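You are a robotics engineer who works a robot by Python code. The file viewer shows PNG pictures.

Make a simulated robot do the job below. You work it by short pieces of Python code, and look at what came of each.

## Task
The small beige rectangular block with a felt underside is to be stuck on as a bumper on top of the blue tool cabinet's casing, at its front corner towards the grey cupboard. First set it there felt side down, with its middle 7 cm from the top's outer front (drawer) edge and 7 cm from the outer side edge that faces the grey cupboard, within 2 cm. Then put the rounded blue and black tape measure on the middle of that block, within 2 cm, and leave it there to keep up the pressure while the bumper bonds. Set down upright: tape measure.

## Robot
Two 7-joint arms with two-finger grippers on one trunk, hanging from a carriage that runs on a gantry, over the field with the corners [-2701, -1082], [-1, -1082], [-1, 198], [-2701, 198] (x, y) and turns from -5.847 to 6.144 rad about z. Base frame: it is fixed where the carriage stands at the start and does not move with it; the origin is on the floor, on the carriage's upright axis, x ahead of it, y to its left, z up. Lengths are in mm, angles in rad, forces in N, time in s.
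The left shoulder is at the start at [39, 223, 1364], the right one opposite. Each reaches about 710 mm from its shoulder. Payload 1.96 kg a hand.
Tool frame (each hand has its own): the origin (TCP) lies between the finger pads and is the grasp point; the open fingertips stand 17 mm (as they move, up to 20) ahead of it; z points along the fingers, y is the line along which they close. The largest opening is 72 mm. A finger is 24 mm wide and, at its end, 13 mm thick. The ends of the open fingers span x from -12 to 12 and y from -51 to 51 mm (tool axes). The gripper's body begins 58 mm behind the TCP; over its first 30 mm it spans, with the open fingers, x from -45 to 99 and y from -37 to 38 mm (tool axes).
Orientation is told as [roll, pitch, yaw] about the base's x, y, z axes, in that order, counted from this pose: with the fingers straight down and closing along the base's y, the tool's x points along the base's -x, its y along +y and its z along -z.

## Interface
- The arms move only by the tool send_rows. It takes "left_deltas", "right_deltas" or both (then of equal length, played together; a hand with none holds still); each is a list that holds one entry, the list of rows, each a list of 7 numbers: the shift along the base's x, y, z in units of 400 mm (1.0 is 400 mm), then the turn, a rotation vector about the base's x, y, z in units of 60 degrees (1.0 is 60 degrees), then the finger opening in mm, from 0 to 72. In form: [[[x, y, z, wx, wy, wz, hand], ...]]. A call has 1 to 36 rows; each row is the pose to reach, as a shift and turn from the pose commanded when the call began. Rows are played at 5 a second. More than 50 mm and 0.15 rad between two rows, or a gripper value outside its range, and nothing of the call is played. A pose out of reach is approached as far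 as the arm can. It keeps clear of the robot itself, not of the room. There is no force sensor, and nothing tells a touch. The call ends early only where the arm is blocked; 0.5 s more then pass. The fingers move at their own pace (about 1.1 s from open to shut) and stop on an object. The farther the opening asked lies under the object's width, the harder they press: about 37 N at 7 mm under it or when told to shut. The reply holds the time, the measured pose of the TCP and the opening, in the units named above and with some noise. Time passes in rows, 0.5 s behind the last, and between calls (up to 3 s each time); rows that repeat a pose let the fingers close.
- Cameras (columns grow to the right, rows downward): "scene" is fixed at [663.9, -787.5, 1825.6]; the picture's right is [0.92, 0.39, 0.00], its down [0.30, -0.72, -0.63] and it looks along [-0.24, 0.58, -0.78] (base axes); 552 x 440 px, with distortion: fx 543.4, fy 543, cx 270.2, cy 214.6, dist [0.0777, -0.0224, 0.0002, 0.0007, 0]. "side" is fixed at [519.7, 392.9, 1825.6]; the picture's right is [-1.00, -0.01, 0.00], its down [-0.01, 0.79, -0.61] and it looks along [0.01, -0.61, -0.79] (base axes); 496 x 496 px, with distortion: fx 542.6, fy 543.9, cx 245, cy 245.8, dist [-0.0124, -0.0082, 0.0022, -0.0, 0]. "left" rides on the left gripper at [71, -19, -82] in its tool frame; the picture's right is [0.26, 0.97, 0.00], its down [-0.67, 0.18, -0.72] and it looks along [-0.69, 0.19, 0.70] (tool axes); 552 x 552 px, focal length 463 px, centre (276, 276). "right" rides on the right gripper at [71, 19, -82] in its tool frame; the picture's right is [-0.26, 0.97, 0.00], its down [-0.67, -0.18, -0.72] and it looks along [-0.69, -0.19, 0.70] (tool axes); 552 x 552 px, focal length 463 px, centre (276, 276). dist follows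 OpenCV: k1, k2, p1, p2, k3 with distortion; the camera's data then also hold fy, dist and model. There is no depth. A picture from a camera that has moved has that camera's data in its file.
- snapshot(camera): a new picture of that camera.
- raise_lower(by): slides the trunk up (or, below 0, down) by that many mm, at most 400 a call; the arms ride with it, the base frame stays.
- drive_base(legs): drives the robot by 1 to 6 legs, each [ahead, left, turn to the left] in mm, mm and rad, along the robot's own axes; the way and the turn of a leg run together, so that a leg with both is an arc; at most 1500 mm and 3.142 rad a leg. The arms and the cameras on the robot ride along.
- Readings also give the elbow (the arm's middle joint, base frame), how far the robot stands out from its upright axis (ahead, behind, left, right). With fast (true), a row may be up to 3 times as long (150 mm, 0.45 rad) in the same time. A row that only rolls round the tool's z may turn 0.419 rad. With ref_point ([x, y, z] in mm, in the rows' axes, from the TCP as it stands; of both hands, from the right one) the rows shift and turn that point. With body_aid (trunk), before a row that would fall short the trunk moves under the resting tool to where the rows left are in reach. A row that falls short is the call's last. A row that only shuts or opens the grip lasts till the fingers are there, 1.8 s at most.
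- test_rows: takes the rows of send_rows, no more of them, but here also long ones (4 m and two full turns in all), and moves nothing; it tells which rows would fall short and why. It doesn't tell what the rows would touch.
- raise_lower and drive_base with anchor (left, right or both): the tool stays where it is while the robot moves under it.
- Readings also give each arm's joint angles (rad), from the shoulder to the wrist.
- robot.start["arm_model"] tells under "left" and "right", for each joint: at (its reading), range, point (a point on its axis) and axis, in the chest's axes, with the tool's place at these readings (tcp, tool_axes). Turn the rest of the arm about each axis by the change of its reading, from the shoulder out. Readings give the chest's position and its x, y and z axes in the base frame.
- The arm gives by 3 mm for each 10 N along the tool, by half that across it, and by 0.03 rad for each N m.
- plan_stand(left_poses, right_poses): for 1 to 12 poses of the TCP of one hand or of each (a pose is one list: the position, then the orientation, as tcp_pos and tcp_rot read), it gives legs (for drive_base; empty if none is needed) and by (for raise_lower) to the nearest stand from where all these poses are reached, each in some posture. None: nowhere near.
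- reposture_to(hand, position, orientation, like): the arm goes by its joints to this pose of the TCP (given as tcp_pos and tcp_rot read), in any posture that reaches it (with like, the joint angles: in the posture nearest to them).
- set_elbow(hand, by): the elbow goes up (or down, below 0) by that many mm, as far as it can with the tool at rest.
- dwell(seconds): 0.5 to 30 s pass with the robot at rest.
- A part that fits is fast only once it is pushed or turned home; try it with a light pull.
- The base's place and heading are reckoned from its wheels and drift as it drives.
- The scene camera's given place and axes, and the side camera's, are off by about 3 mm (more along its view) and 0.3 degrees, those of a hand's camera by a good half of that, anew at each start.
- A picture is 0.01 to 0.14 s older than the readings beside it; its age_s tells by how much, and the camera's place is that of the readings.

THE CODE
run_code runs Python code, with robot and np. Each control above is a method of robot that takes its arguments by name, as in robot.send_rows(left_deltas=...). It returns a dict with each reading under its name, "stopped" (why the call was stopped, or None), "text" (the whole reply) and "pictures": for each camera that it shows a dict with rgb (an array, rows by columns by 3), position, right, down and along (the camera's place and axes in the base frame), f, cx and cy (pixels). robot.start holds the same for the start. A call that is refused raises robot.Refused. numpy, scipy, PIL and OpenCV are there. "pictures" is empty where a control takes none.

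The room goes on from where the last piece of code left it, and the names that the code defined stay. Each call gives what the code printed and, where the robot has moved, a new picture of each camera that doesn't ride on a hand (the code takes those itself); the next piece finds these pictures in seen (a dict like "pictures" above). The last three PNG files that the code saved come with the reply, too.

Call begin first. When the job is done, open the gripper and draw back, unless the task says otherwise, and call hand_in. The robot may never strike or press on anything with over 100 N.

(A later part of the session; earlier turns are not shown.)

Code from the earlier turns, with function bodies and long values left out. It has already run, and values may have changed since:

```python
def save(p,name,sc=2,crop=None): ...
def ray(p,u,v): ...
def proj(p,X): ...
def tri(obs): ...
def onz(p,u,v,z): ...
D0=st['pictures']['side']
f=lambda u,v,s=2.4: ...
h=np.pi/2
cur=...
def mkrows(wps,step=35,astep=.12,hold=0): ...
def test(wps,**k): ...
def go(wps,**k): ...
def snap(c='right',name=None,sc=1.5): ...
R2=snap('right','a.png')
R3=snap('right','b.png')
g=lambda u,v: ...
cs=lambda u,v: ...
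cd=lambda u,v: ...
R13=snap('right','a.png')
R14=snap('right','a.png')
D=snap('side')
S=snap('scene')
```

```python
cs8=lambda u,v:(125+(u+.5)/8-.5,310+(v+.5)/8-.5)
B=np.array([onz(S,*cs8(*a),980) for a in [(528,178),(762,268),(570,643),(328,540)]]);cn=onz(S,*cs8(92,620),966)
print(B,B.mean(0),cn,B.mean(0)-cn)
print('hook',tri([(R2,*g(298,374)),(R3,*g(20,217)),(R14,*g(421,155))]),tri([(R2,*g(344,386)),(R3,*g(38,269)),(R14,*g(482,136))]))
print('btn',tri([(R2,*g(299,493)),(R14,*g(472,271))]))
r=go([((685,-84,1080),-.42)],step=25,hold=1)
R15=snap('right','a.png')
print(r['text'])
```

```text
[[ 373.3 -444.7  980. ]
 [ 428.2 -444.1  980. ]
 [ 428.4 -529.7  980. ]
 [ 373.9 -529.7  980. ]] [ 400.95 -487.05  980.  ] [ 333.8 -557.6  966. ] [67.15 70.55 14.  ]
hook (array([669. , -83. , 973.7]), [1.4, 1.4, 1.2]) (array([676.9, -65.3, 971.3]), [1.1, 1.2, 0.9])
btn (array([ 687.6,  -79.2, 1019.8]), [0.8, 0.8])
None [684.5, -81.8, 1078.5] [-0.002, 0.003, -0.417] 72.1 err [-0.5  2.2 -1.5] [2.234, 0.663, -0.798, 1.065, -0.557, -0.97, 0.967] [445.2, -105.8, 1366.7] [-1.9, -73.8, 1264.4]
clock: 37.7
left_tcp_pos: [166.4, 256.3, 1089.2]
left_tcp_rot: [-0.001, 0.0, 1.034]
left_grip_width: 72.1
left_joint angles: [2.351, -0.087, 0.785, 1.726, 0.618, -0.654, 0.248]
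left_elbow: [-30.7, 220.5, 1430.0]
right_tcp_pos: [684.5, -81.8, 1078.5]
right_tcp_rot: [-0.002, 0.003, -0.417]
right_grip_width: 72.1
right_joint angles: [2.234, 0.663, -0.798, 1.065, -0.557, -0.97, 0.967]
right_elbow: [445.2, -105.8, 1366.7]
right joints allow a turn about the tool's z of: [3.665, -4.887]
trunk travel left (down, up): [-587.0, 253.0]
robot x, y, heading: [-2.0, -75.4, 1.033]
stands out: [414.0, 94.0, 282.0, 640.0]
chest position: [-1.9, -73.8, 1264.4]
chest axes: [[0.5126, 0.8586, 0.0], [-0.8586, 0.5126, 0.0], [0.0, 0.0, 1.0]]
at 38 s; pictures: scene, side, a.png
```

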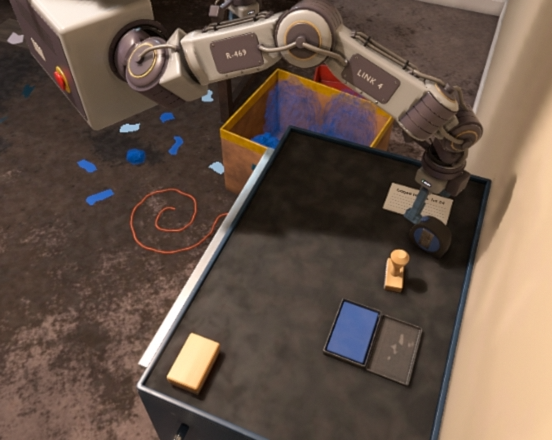

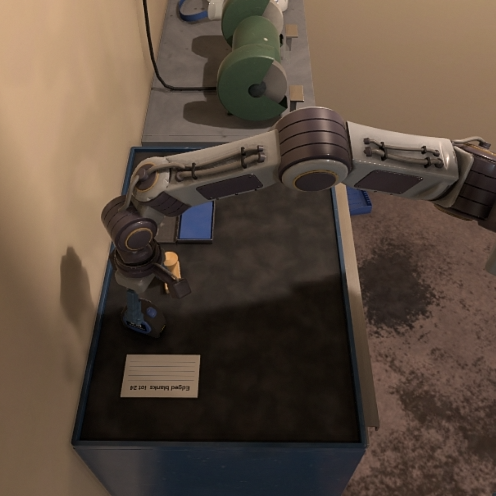

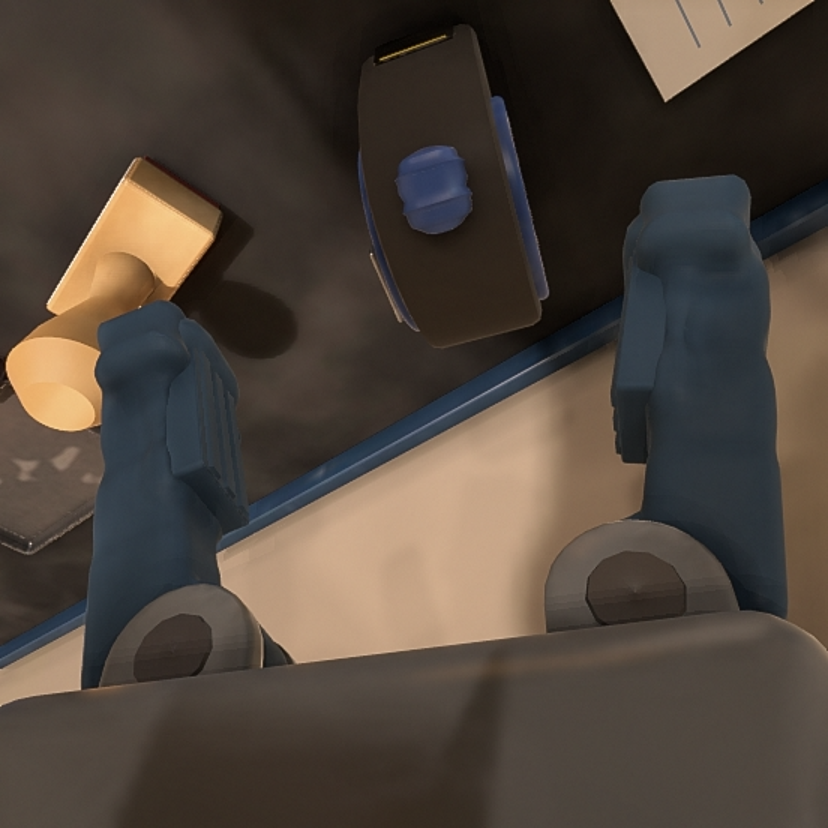

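```python
yt=-.42;u=np.array([np.cos(yt),np.sin(yt),0]);v=np.array([-np.sin(yt),np.cos(yt),0]);hk=np.array([673,-74.2,0])
A=[];b=[]
for p,a in [(R15,g(490,337)),(R14,g(503,381)),(R2,g(275,548)),(D0,(105+250/7-.5,275+165/7-.5))][:3]:
    o,d=ray(p,*a);o2=np.array([(o-hk)@u,o[2]]);d2=np.array([d@u,d[2]]);d2/=np.linalg.norm(d2);n=np.array([-d2[1],d2[0]])
    for rr in (32,34,36):
        s=(n@o2-rr-n[1]*(959.5+rr))/n[0];print(rr,round(s,1),end=' | ')
    print()
for nm,a1,a2 in [('L',(441,349),(461,389)),('R',(540,322),(551,369))]:
    X,e=tri([(R15,*g(*a1)),(R14,*g(*a2))]);print(nm,X,e,((X-hk)@u).round(1),((X-hk)@v).round(1))
test([((705,-88.5,1055),yt),((705,-88.5,998),yt),((700,-88.5,1090),yt),((560,-200,1090),.3),((470,-350,1080),1.0),((407,-480,1060),h),((407,-480,1020),h)],step=40)
```

```text
32 42.6 | 34 38.4 | 36 34.2 | 
32 40.1 | 34 35.5 | 36 30.8 | 
32 40.5 | 34 33.9 | 36 27.2 | 
L [ 749.4 -124.1  985.3] [0.1, 0.1] 90.1 -14.4
R [752.4 -88.5 996. ] [0.6, 0.6] 78.3 19.3
24 every row is in reach
at 38 s; pictures: scene, side
```

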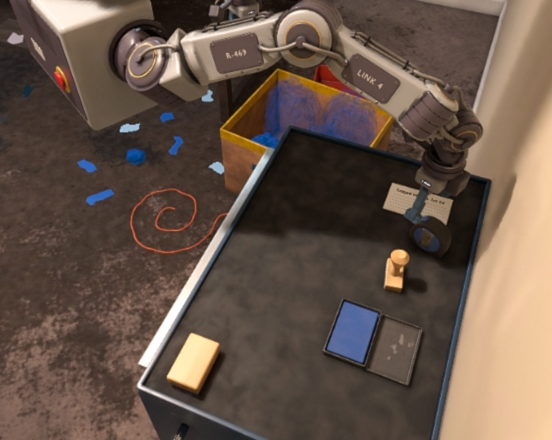

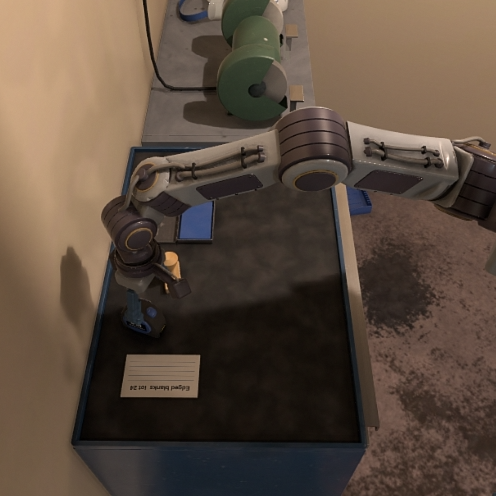

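```python
r=go([((706,-89.5,1060),yt)],step=15,hold=1)
R16=snap('right','a.png')
S=snap('scene');save(S,'c.png',7,(360,160,490,300))
```

```text
None [705.2, -87.0, 1059.9] [-0.004, 0.001, -0.419] 72.1 err [-0.8  2.5 -0.1] [2.105, 0.778, -0.667, 0.857, -0.52, -1.042, 0.953] [459.6, -116.6, 1334.4] [-1.9, -73.8, 1264.4]
at 39 s; pictures: scene, side, a.png, c.png
```

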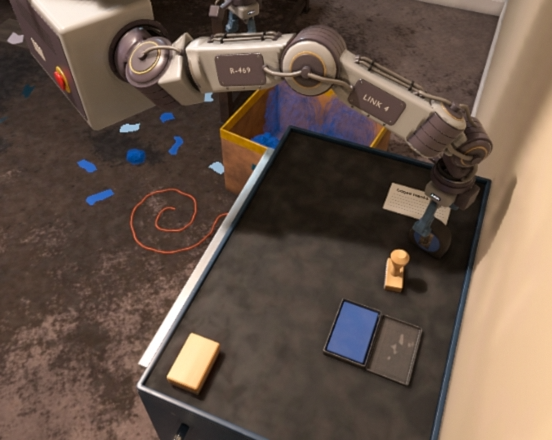

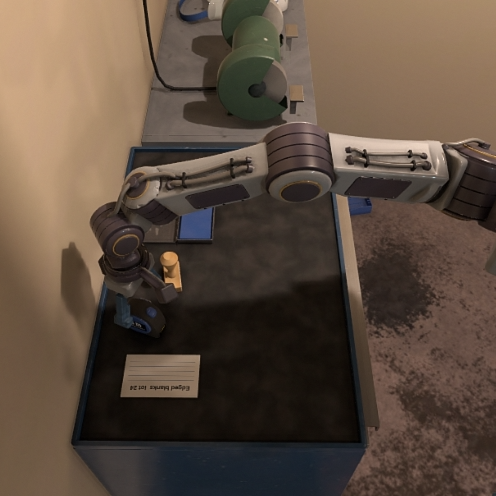

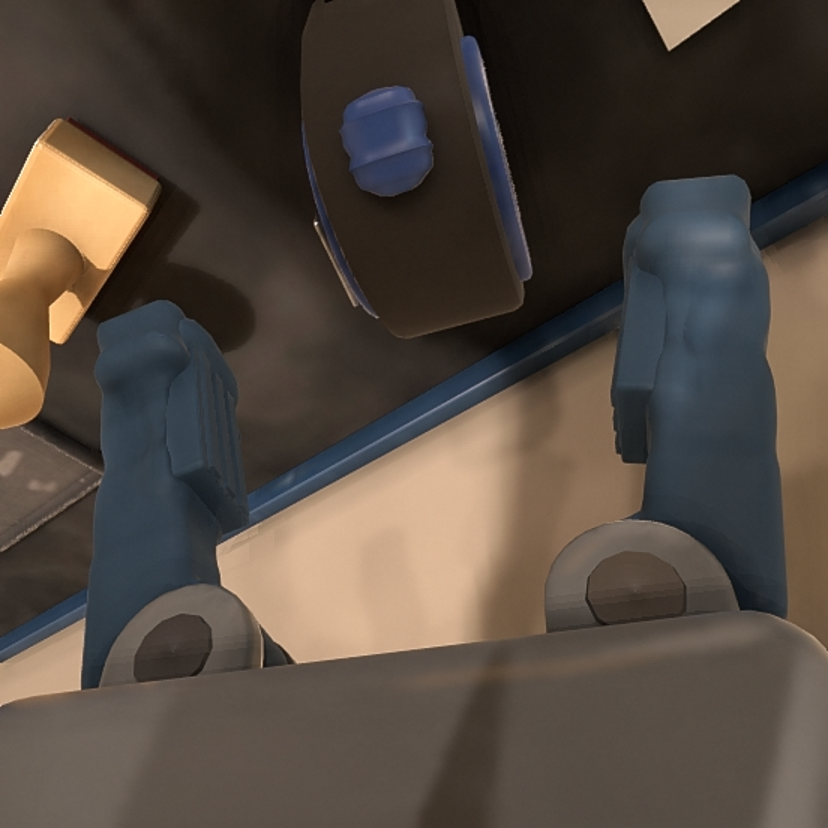

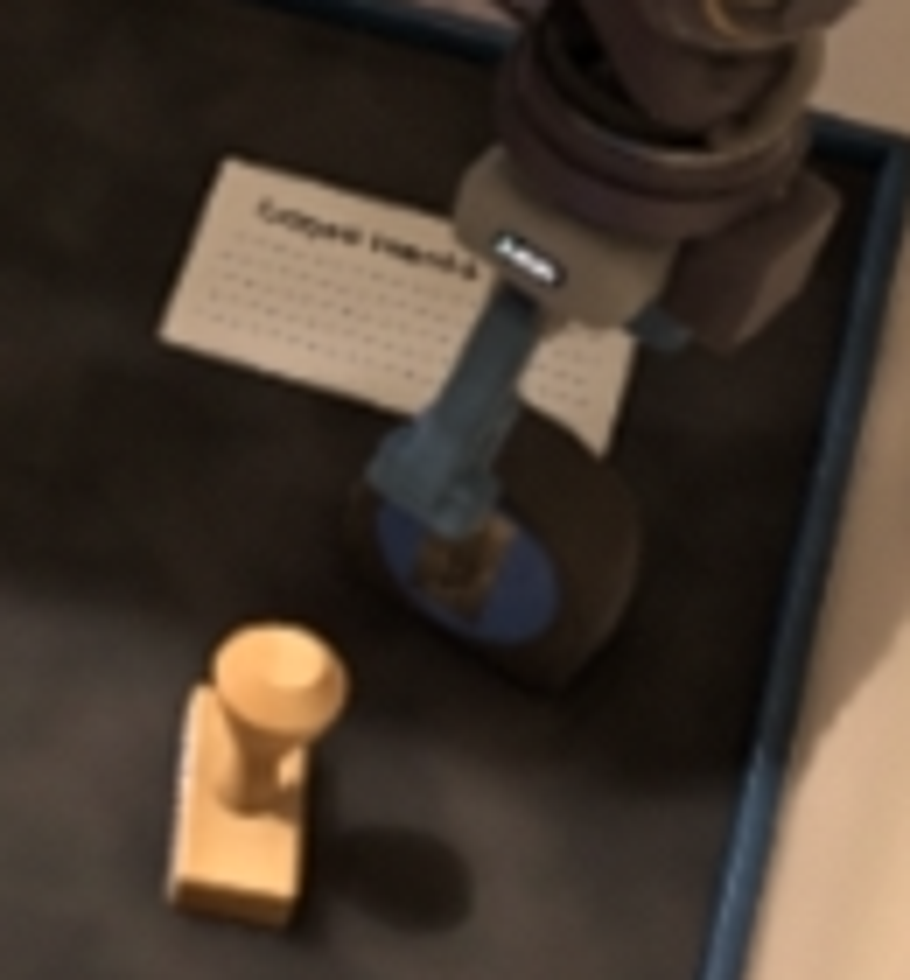

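```python
print(tri([(R15,*g(434,189)),(R16,*g(387,141)),(R2,*g(299,493))]))
r=go([((706,-90.5,1000),yt)],step=12,hold=1)
R17=snap('right','a.png')
S=snap('scene');save(S,'c.png',7,(360,160,490,300))
```

```text
(array([ 687.9,  -80. , 1020.1]), [0.4, 0.4, 0.1])
None [707.6, -90.1, 998.8] [-0.003, 0.004, -0.418] 72.1 err [ 1.6  0.4 -1.2] [1.885, 0.84, -0.506, 0.768, -0.473, -0.969, 0.927] [468.7, -117.8, 1290.7] [-1.9, -73.8, 1264.4]
at 40 s; pictures: scene, side, a.png, c.png
```

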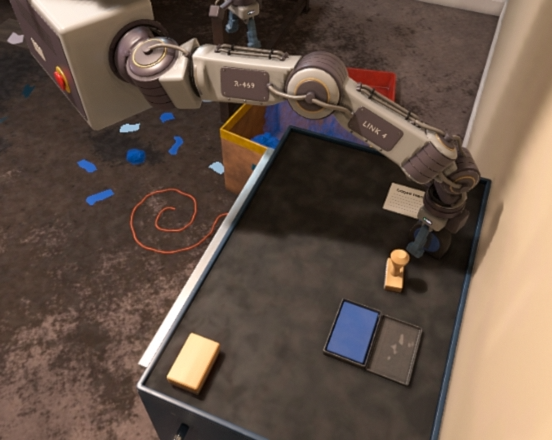

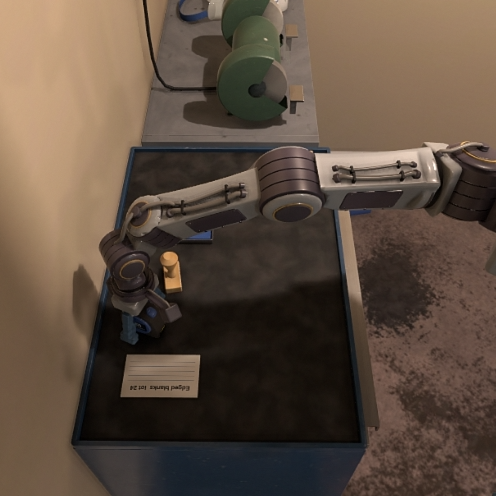

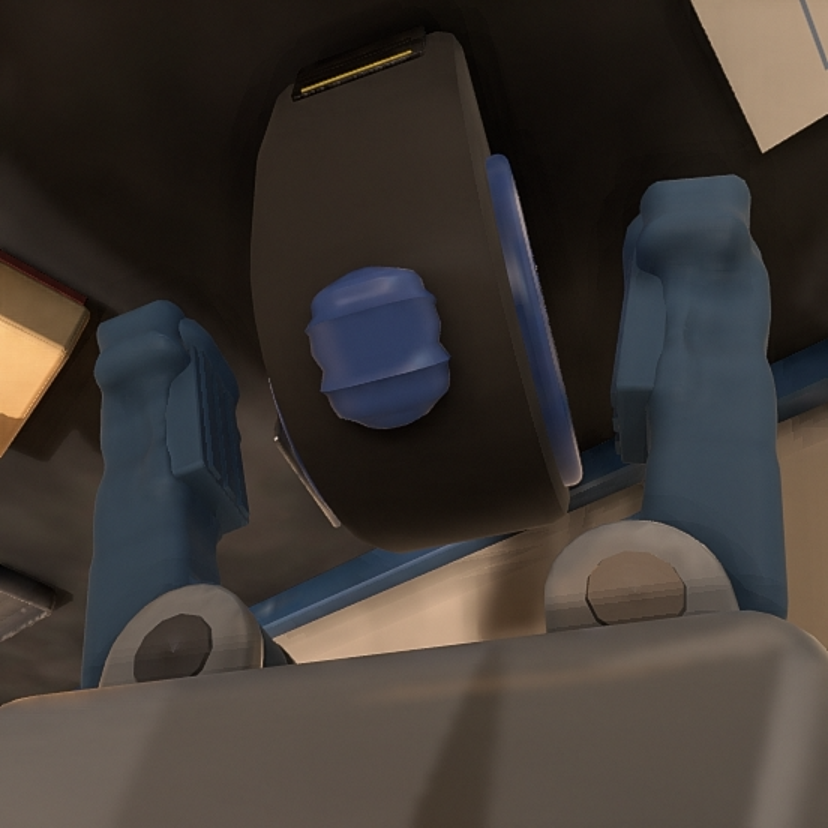

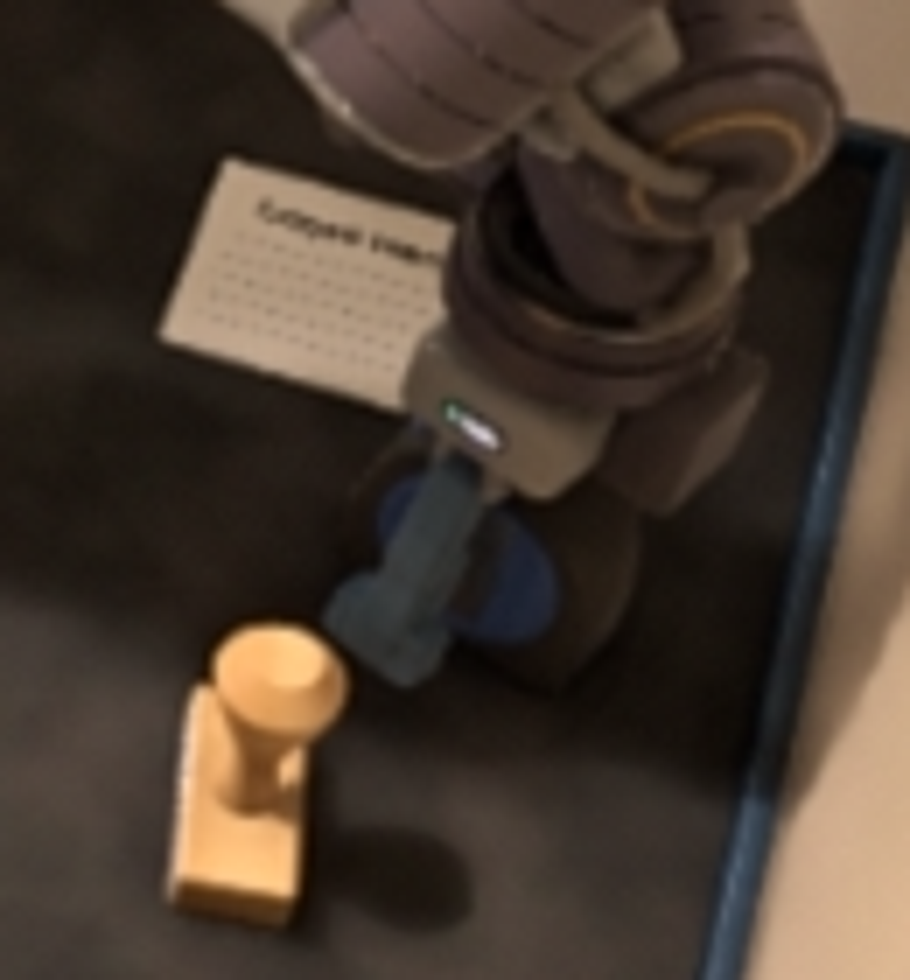

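```python
r=go([(cur['p'],yt,25)],hold=2)
ztg=r['right_tcp_pos'][2]
R18=snap('right','a.png')
r=go([((705,-90,1015),yt),((695,-87,1100),yt)],step=15,hold=1)
R19=snap('right','b.png')
```

```text
None [707.6, -90.1, 998.5] [-0.001, 0.004, -0.418] 32.1 err [ 1.6  0.4 -1.5] [1.883, 0.84, -0.504, 0.766, -0.473, -0.967, 0.927] [468.7, -117.8, 1290.7] [-1.9, -73.8, 1264.4]
None [695.7, -86.8, 1100.6] [-0.004, 0.002, -0.418] 32.1 err [0.7 0.2 0.6] [2.246, 0.7, -0.803, 0.958, -0.606, -1.058, 1.009] [448.6, -112.7, 1363.7] [-2.1, -73.8, 1264.4]
at 44 s; pictures: scene, side, a.png, b.png
```

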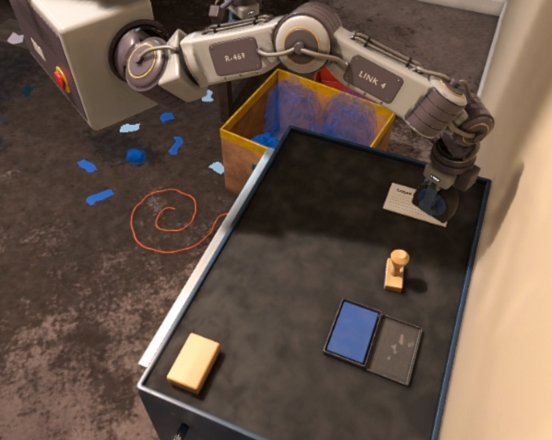

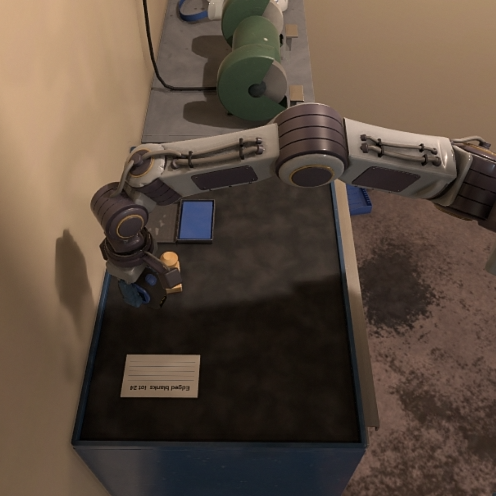

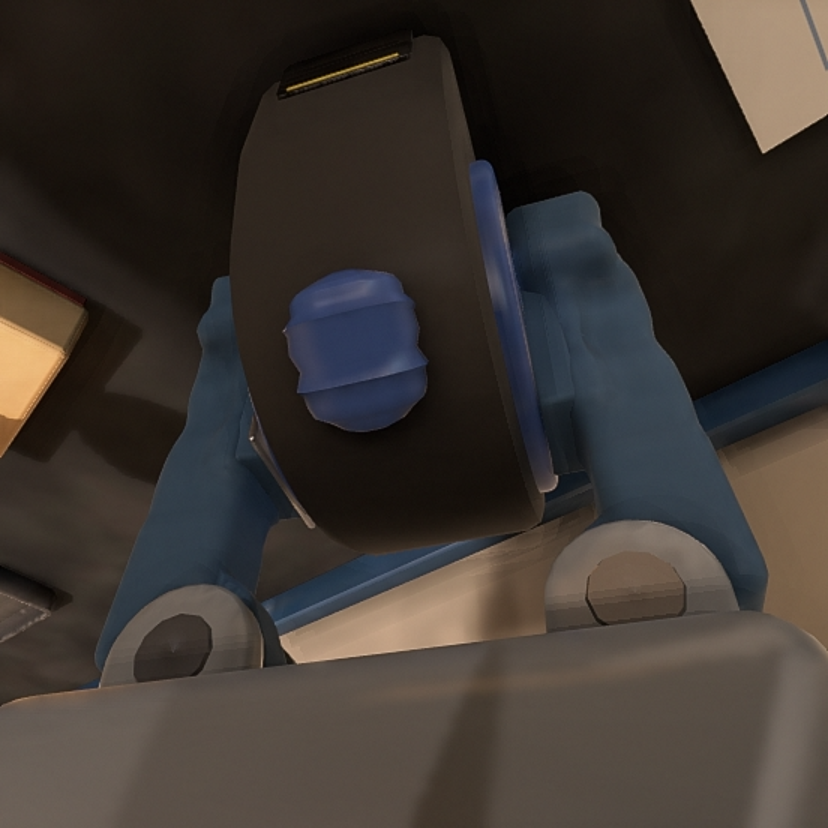

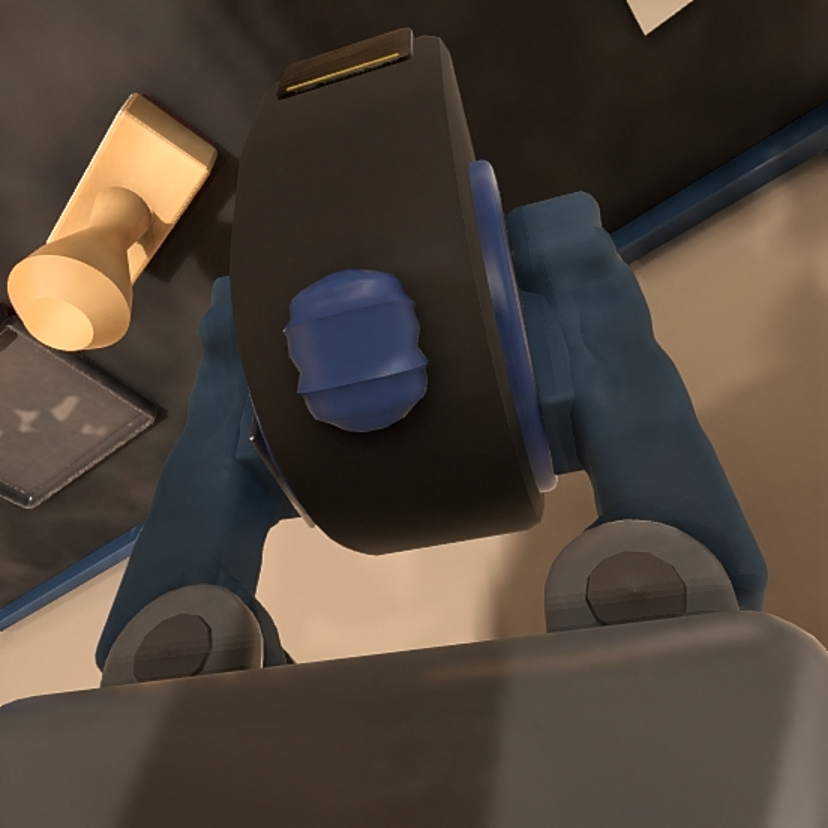

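```python
W=[((570,-110,1095),0),((520,-230,1085),.6),((470,-350,1075),1.1),((406.5,-479,1055),h)]
test(W+[((406.5,-479,1020),h),((406.5,-479,1075),h)],step=30,astep=.1)
rows,_=mkrows(W,step=30,astep=.1)
if 'every row' in robot.test_rows(right_deltas=[rows])['text']:
    r=go(W,step=30,astep=.1,hold=1)
    R20=snap('right','a.png')
    D=snap('side');save(D,'b.png',8,(245,100,365,210))
    S=snap('scene');save(S,'c.png',7,(115,290,265,430))
```

```text
26 every row is in reach
None [405.8, -478.6, 1055.1] [0.0, -0.005, 1.571] 32.1 err [-0.7  0.4  0.1] [2.642, 1.269, -2.433, 1.587, -1.382, -0.262, -1.974] [433.7, -273.0, 1325.5] [-0.6, -74.6, 1262.8]
at 50 s; pictures: scene, side, a.png, b.png, c.png
```

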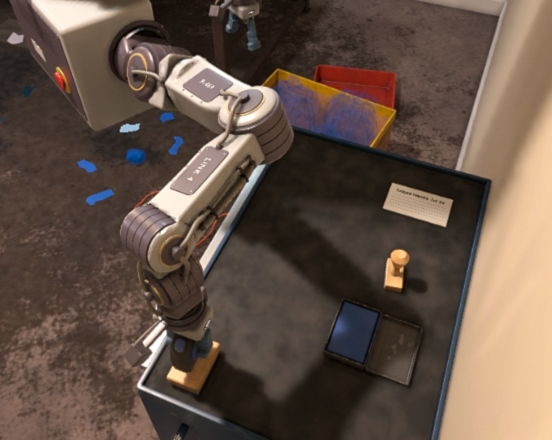

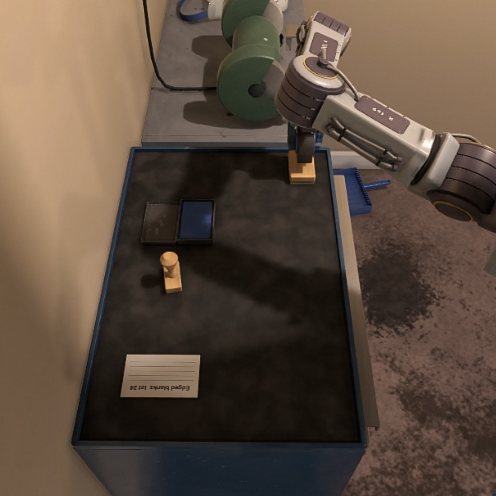

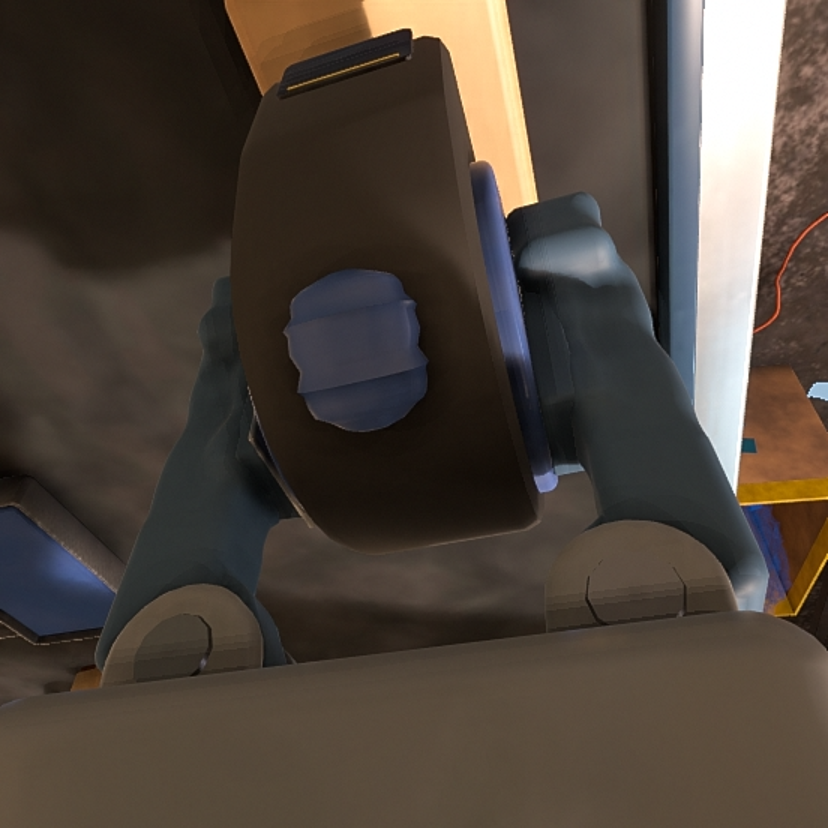

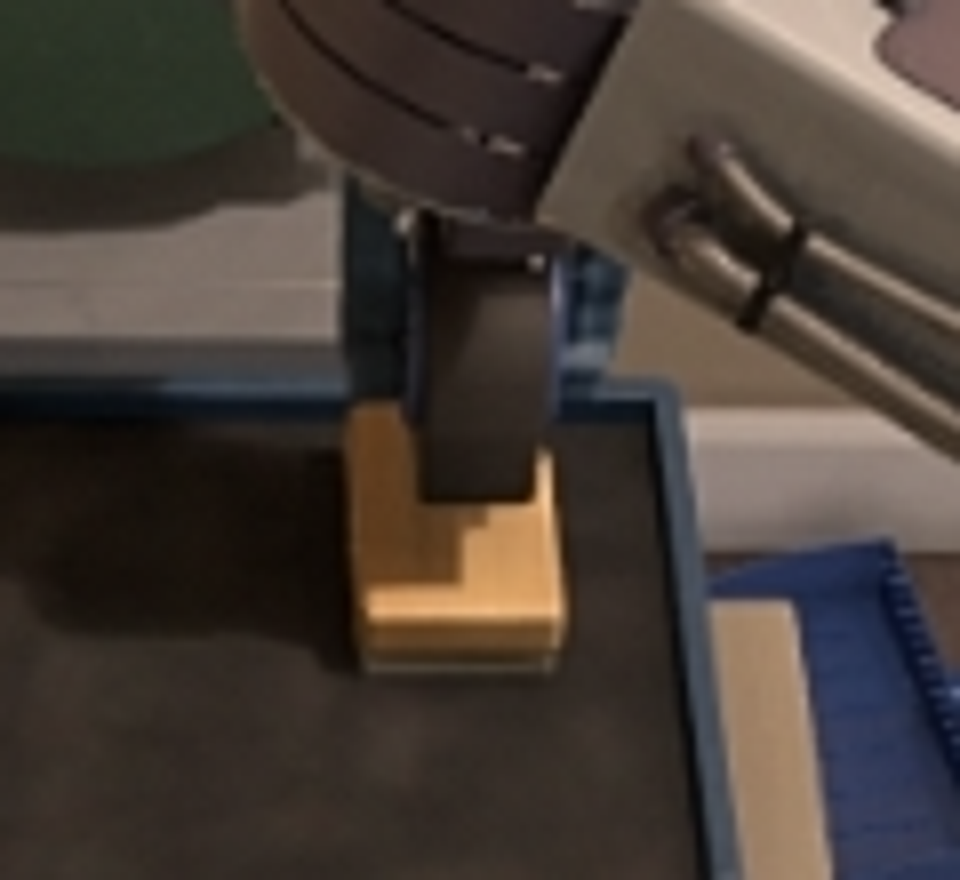

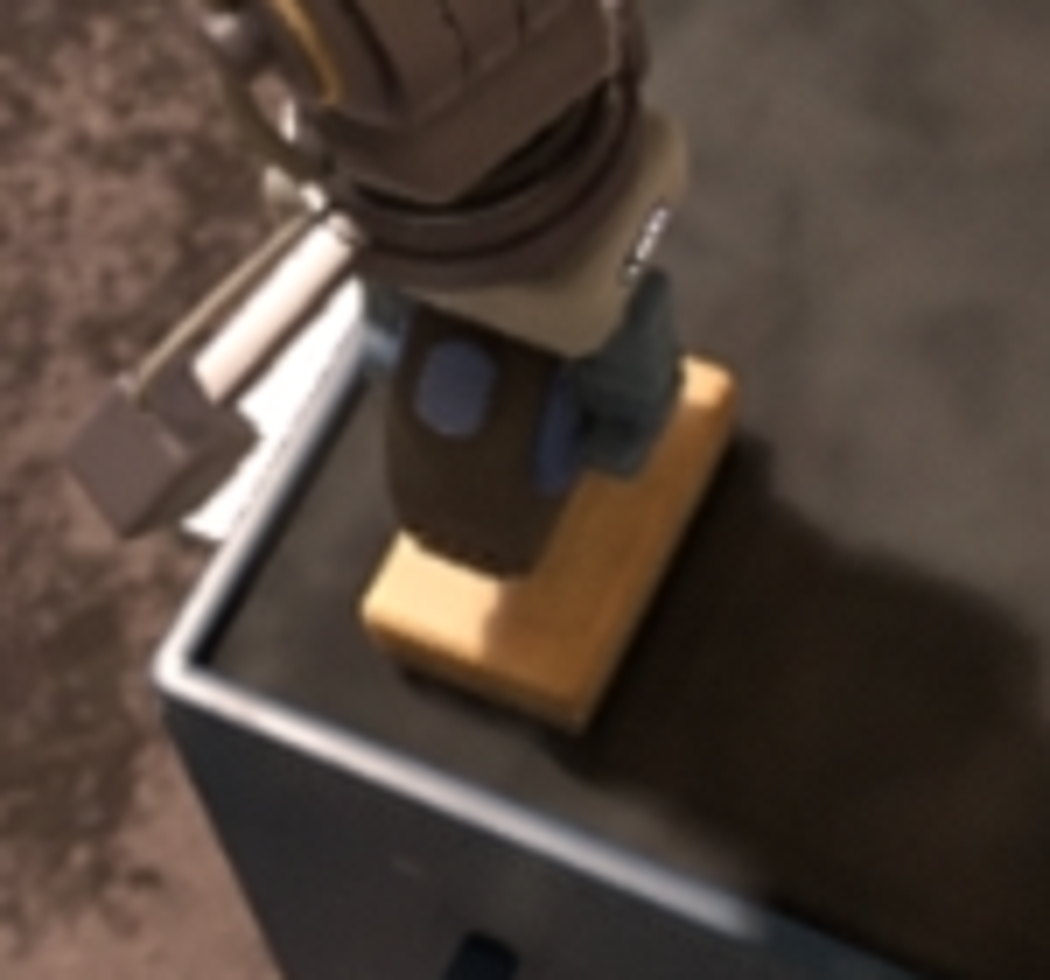

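```python
r=go([((407.5,-479,1028),h)],step=9,hold=1)
for z in (1023,1020.5,1018.5):
    r=go([((407.5,-479,z),h)],step=3,hold=1)
R21=snap('right','a.png')
D=snap('side');save(D,'b.png',8,(245,100,365,210))
S=snap('scene');save(S,'c.png',7,(115,290,265,430))
```

```text
None [406.7, -477.0, 1027.7] [0.0, -0.005, 1.571] 32.1 err [-0.8  2.  -0.3] [2.63, 1.295, -2.334, 1.588, -1.292, -0.236, -1.986] [434.4, -276.9, 1314.2] [-0.6, -74.6, 1262.8]
None [409.1, -478.7, 1025.1] [-0.001, -0.001, 1.569] 32.1 err [1.6 0.3 2.1] [2.627, 1.295, -2.316, 1.59, -1.272, -0.232, -1.988] [433.2, -279.0, 1317.4] [-0.4, -74.6, 1262.9]
None [409.2, -478.8, 1025.1] [-0.001, 0.001, 1.569] 32.1 err [1.7 0.2 4.6] [2.623, 1.293, -2.311, 1.593, -1.269, -0.232, -1.991] [433.2, -279.0, 1317.4] [-0.1, -75.0, 1263.0]
None [409.3, -478.8, 1025.0] [-0.001, 0.001, 1.569] 32.1 err [1.8 0.2 6.5] [2.623, 1.293, -2.309, 1.593, -1.269, -0.232, -1.991] [433.2, -279.0, 1317.4] [-0.9, -75.0, 1263.2]
clock: 52.9
left_tcp_pos: [166.1, 255.4, 1087.7]
left_tcp_rot: [-0.001, 0.0, 1.034]
left_grip_width: 72.1
left_joint angles: [2.353, -0.087, 0.785, 1.724, 0.618, -0.656, 0.248]
left_elbow: [-33.7, 220.8, 1428.4]
right_tcp_pos: [409.3, -478.8, 1025.0]
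right_tcp_rot: [-0.001, 0.001, 1.569]
right_grip_width: 32.1
right_joint angles: [2.623, 1.293, -2.309, 1.593, -1.269, -0.232, -1.991]
right_elbow: [433.2, -279.0, 1317.4]
right joints allow a turn about the tool's z of: [5.061, -1.047]
trunk travel left (down, up): [-587.0, 253.0]
robot x, y, heading: [-2.0, -75.4, 1.033]
stands out: [413.0, 235.0, 281.0, 603.0]
chest position: [-0.9, -75.0, 1263.2]
chest axes: [[0.5126, 0.8586, -0.0001], [-0.8586, 0.5126, -0.0007], [-0.0005, 0.0005, 1.0]]
at 53 s; pictures: scene, side, a.png, b.png, c.png
```

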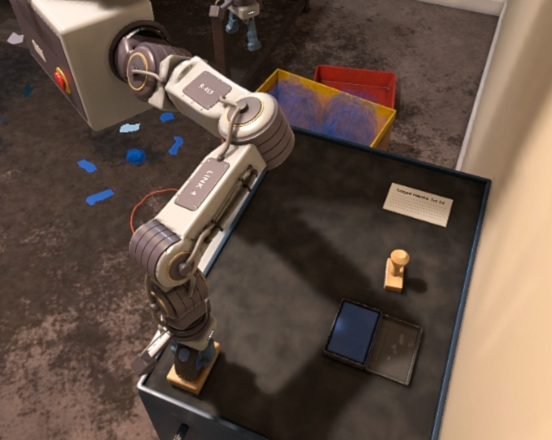

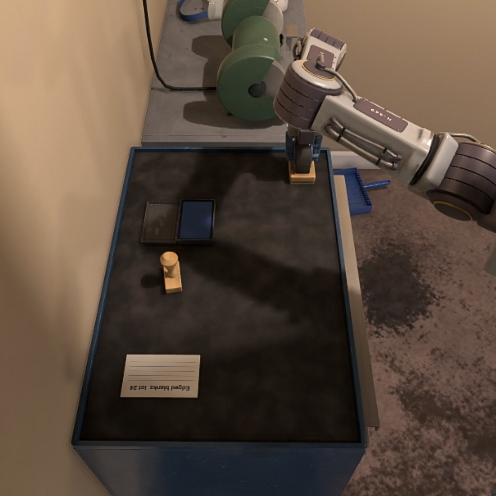

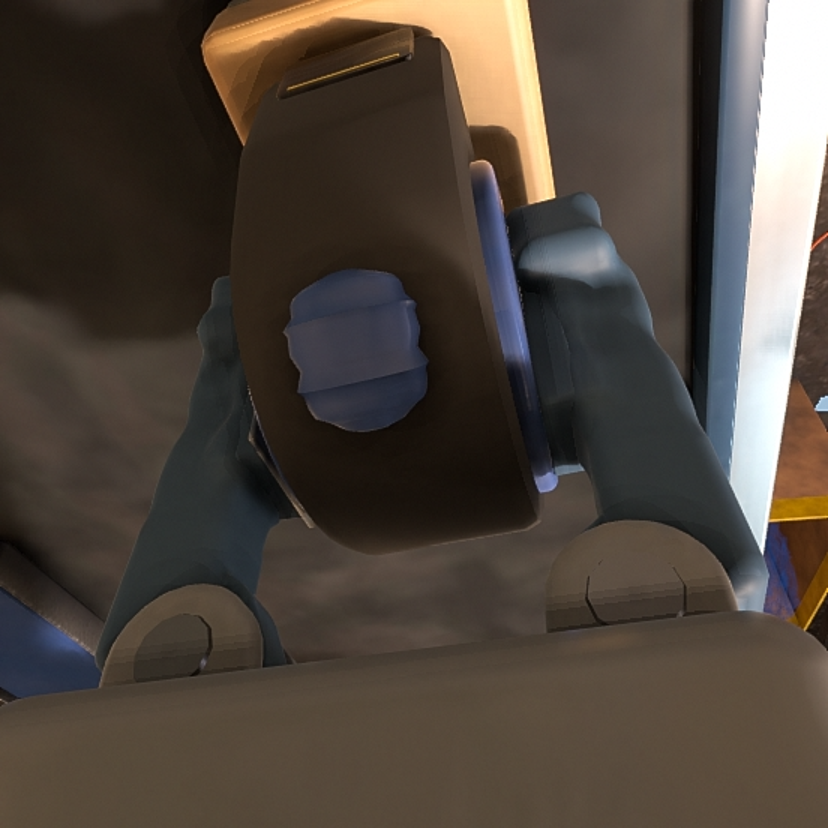

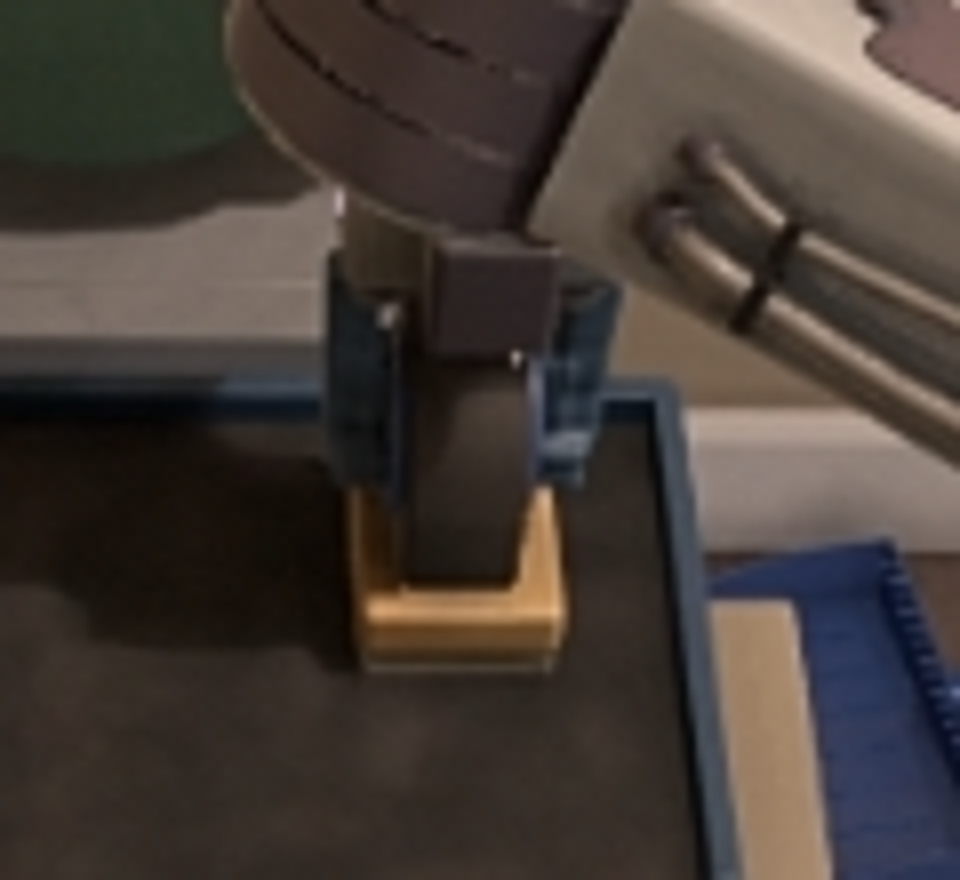

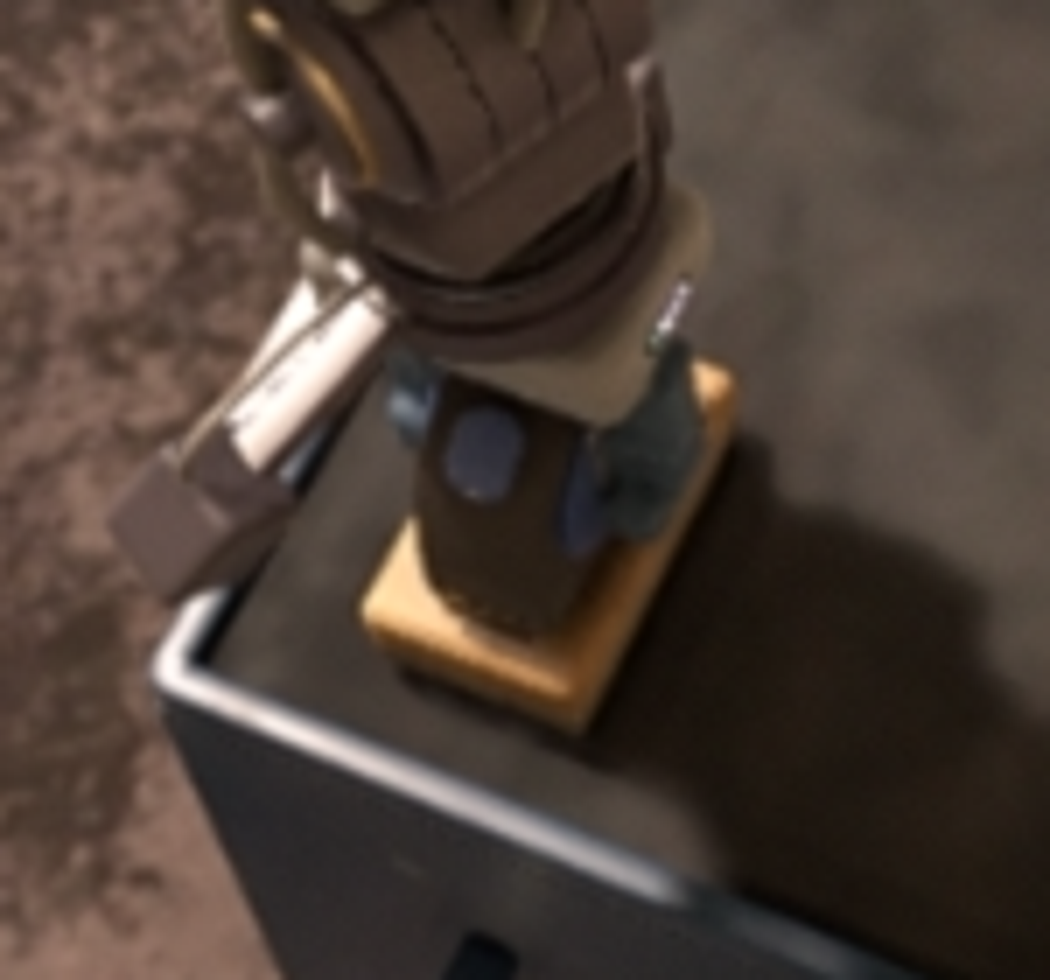

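```python
r=go([((408,-479,1024),h)],hold=1)
r=go([(cur['p'],h,42)],hold=1)
r=go([(cur['p'],h,72)],hold=1)
R22=snap('right','a.png')
test([((408,-479,1060),h),((420,-465,1095),h),((470,-330,1110),1.2)],step=20)
```

```text
None [409.1, -478.6, 1025.2] [-0.001, 0.001, 1.569] 32.1 err [1.1 0.4 1.2] [2.621, 1.293, -2.313, 1.593, -1.272, -0.23, -1.99] [433.2, -279.0, 1317.4] [-1.3, -74.8, 1262.8]
None [410.0, -477.1, 1024.5] [-0.001, 0.001, 1.569] 42.3 err [2.  1.9 0.5] [2.62, 1.293, -2.304, 1.592, -1.267, -0.232, -1.988] [435.5, -275.7, 1313.3] [-0.6, -73.3, 1262.6]
None [407.7, -478.7, 1022.7] [-0.001, 0.001, 1.569] 72.0 err [-0.3  0.3 -1.3] [2.621, 1.295, -2.309, 1.593, -1.271, -0.229, -1.99] [436.2, -279.3, 1317.3] [-0.6, -73.3, 1262.6]
12 every row is in reach
at 56 s; pictures: scene, side, a.png
```

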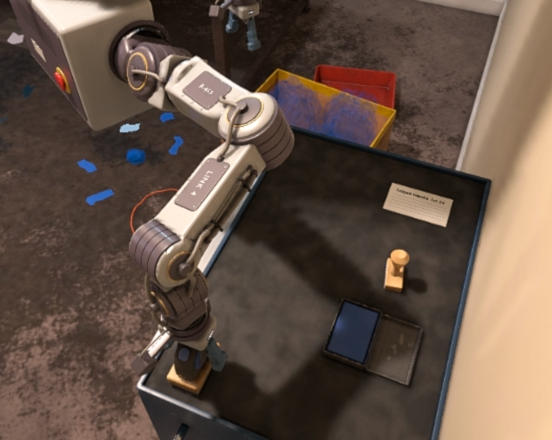

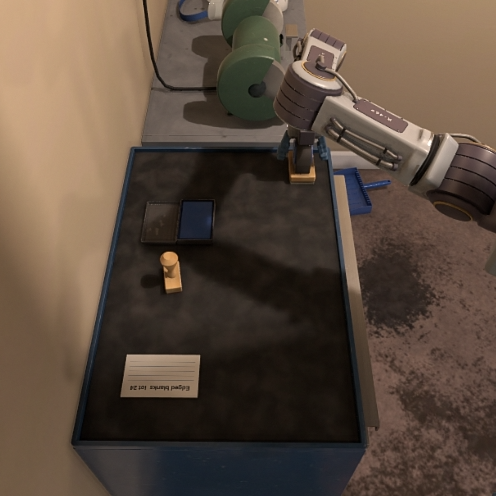

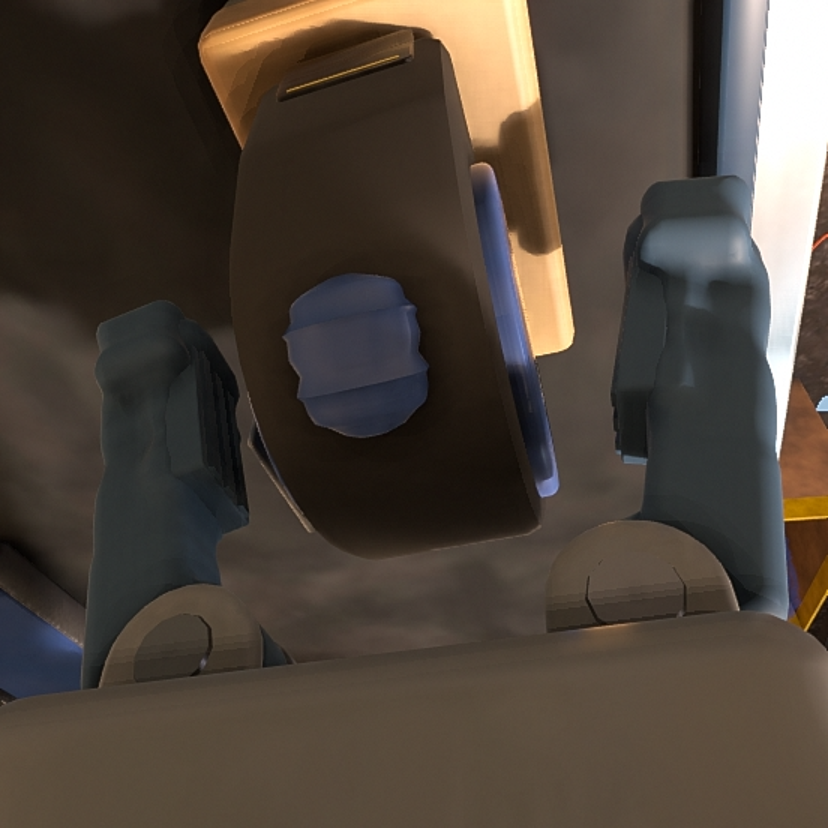

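```python
r=go([((408,-479,1060),h),((412,-465,1095),h)],step=15,hold=1)
if not r['stopped']:
    r=go([((470,-330,1110),1.2),((520,-100,1120),1.0)],step=30,hold=1)
robot.dwell(seconds=3)
D=snap('side');save(D,'b.png',9,(250,115,360,210))
S=snap('scene');save(S,'c.png',8,(125,310,255,430))
```

```text
None [413.4, -464.7, 1094.6] [-0.003, 0.001, 1.569] 72.0 err [ 1.4  0.3 -0.4] [2.712, 1.084, -2.447, 1.679, -1.306, -0.41, -2.007] [428.2, -253.7, 1368.8] [-0.6, -73.3, 1263.1]
None [521.6, -99.3, 1119.2] [-0.003, 0.0, 1.0] 72.0 err [ 1.6  0.7 -0.8] [2.234, 0.005, -1.401, 2.028, -1.098, -0.511, -0.499] [345.1, 9.3, 1419.6] [-1.6, -73.9, 1263.8]
at 64 s; pictures: scene, side, b.png, c.png
```

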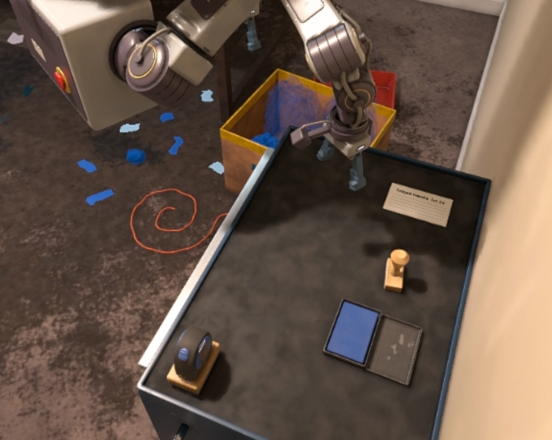

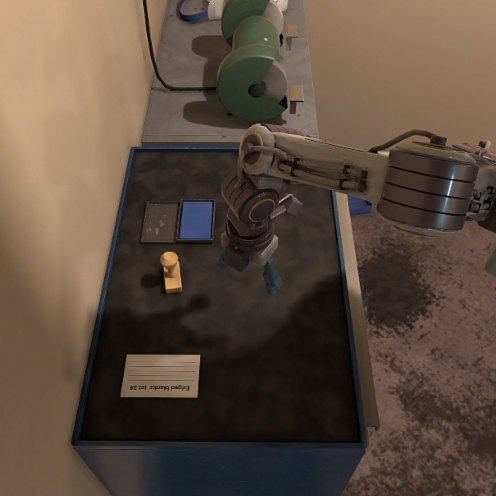

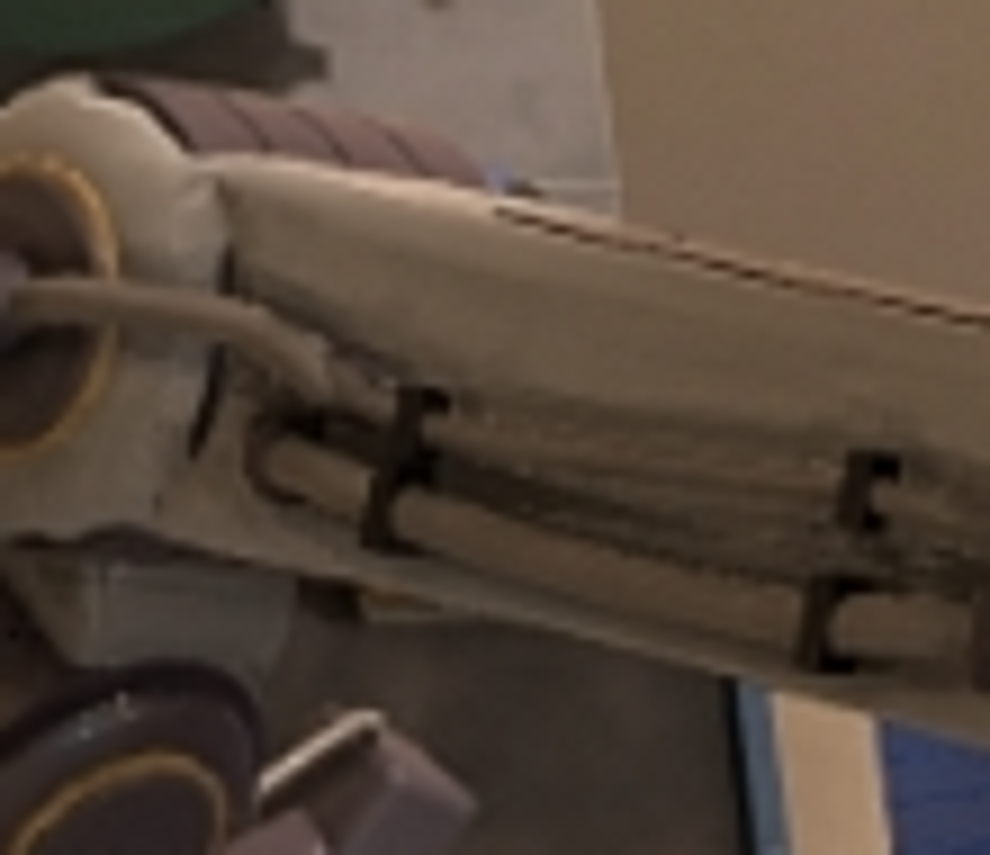

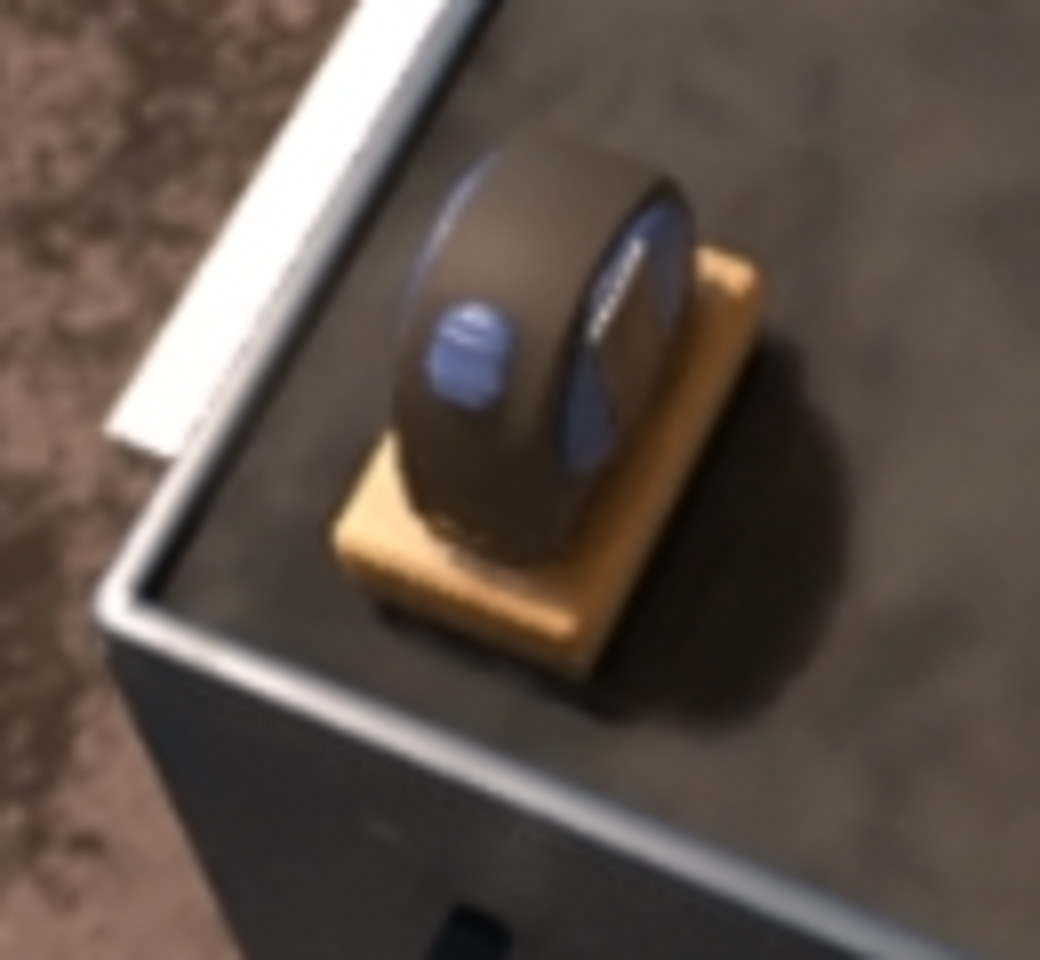

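```python
W=[((480,90,1120),1.0)]
rows,_=mkrows(W,step=30)
t=robot.test_rows(right_deltas=[rows])['text'];print(t)
if 'every row' in t: r=go(W,step=30,hold=1)
D=snap('side');save(D,'b.png',9,(250,115,360,210))
S=snap('scene');save(S,'c.png',8,(125,310,255,430))
```

```text
every row is in reach
None [479.5, 90.4, 1120.4] [0.0, -0.001, 1.0] 72.0 err [-0.5  0.4  0.4] [2.243, -0.309, -1.014, 1.763, -1.127, -0.562, 0.204] [269.5, 55.9, 1410.4] [-1.6, -73.9, 1264.1]
at 66 s; pictures: scene, side, b.png, c.png
```

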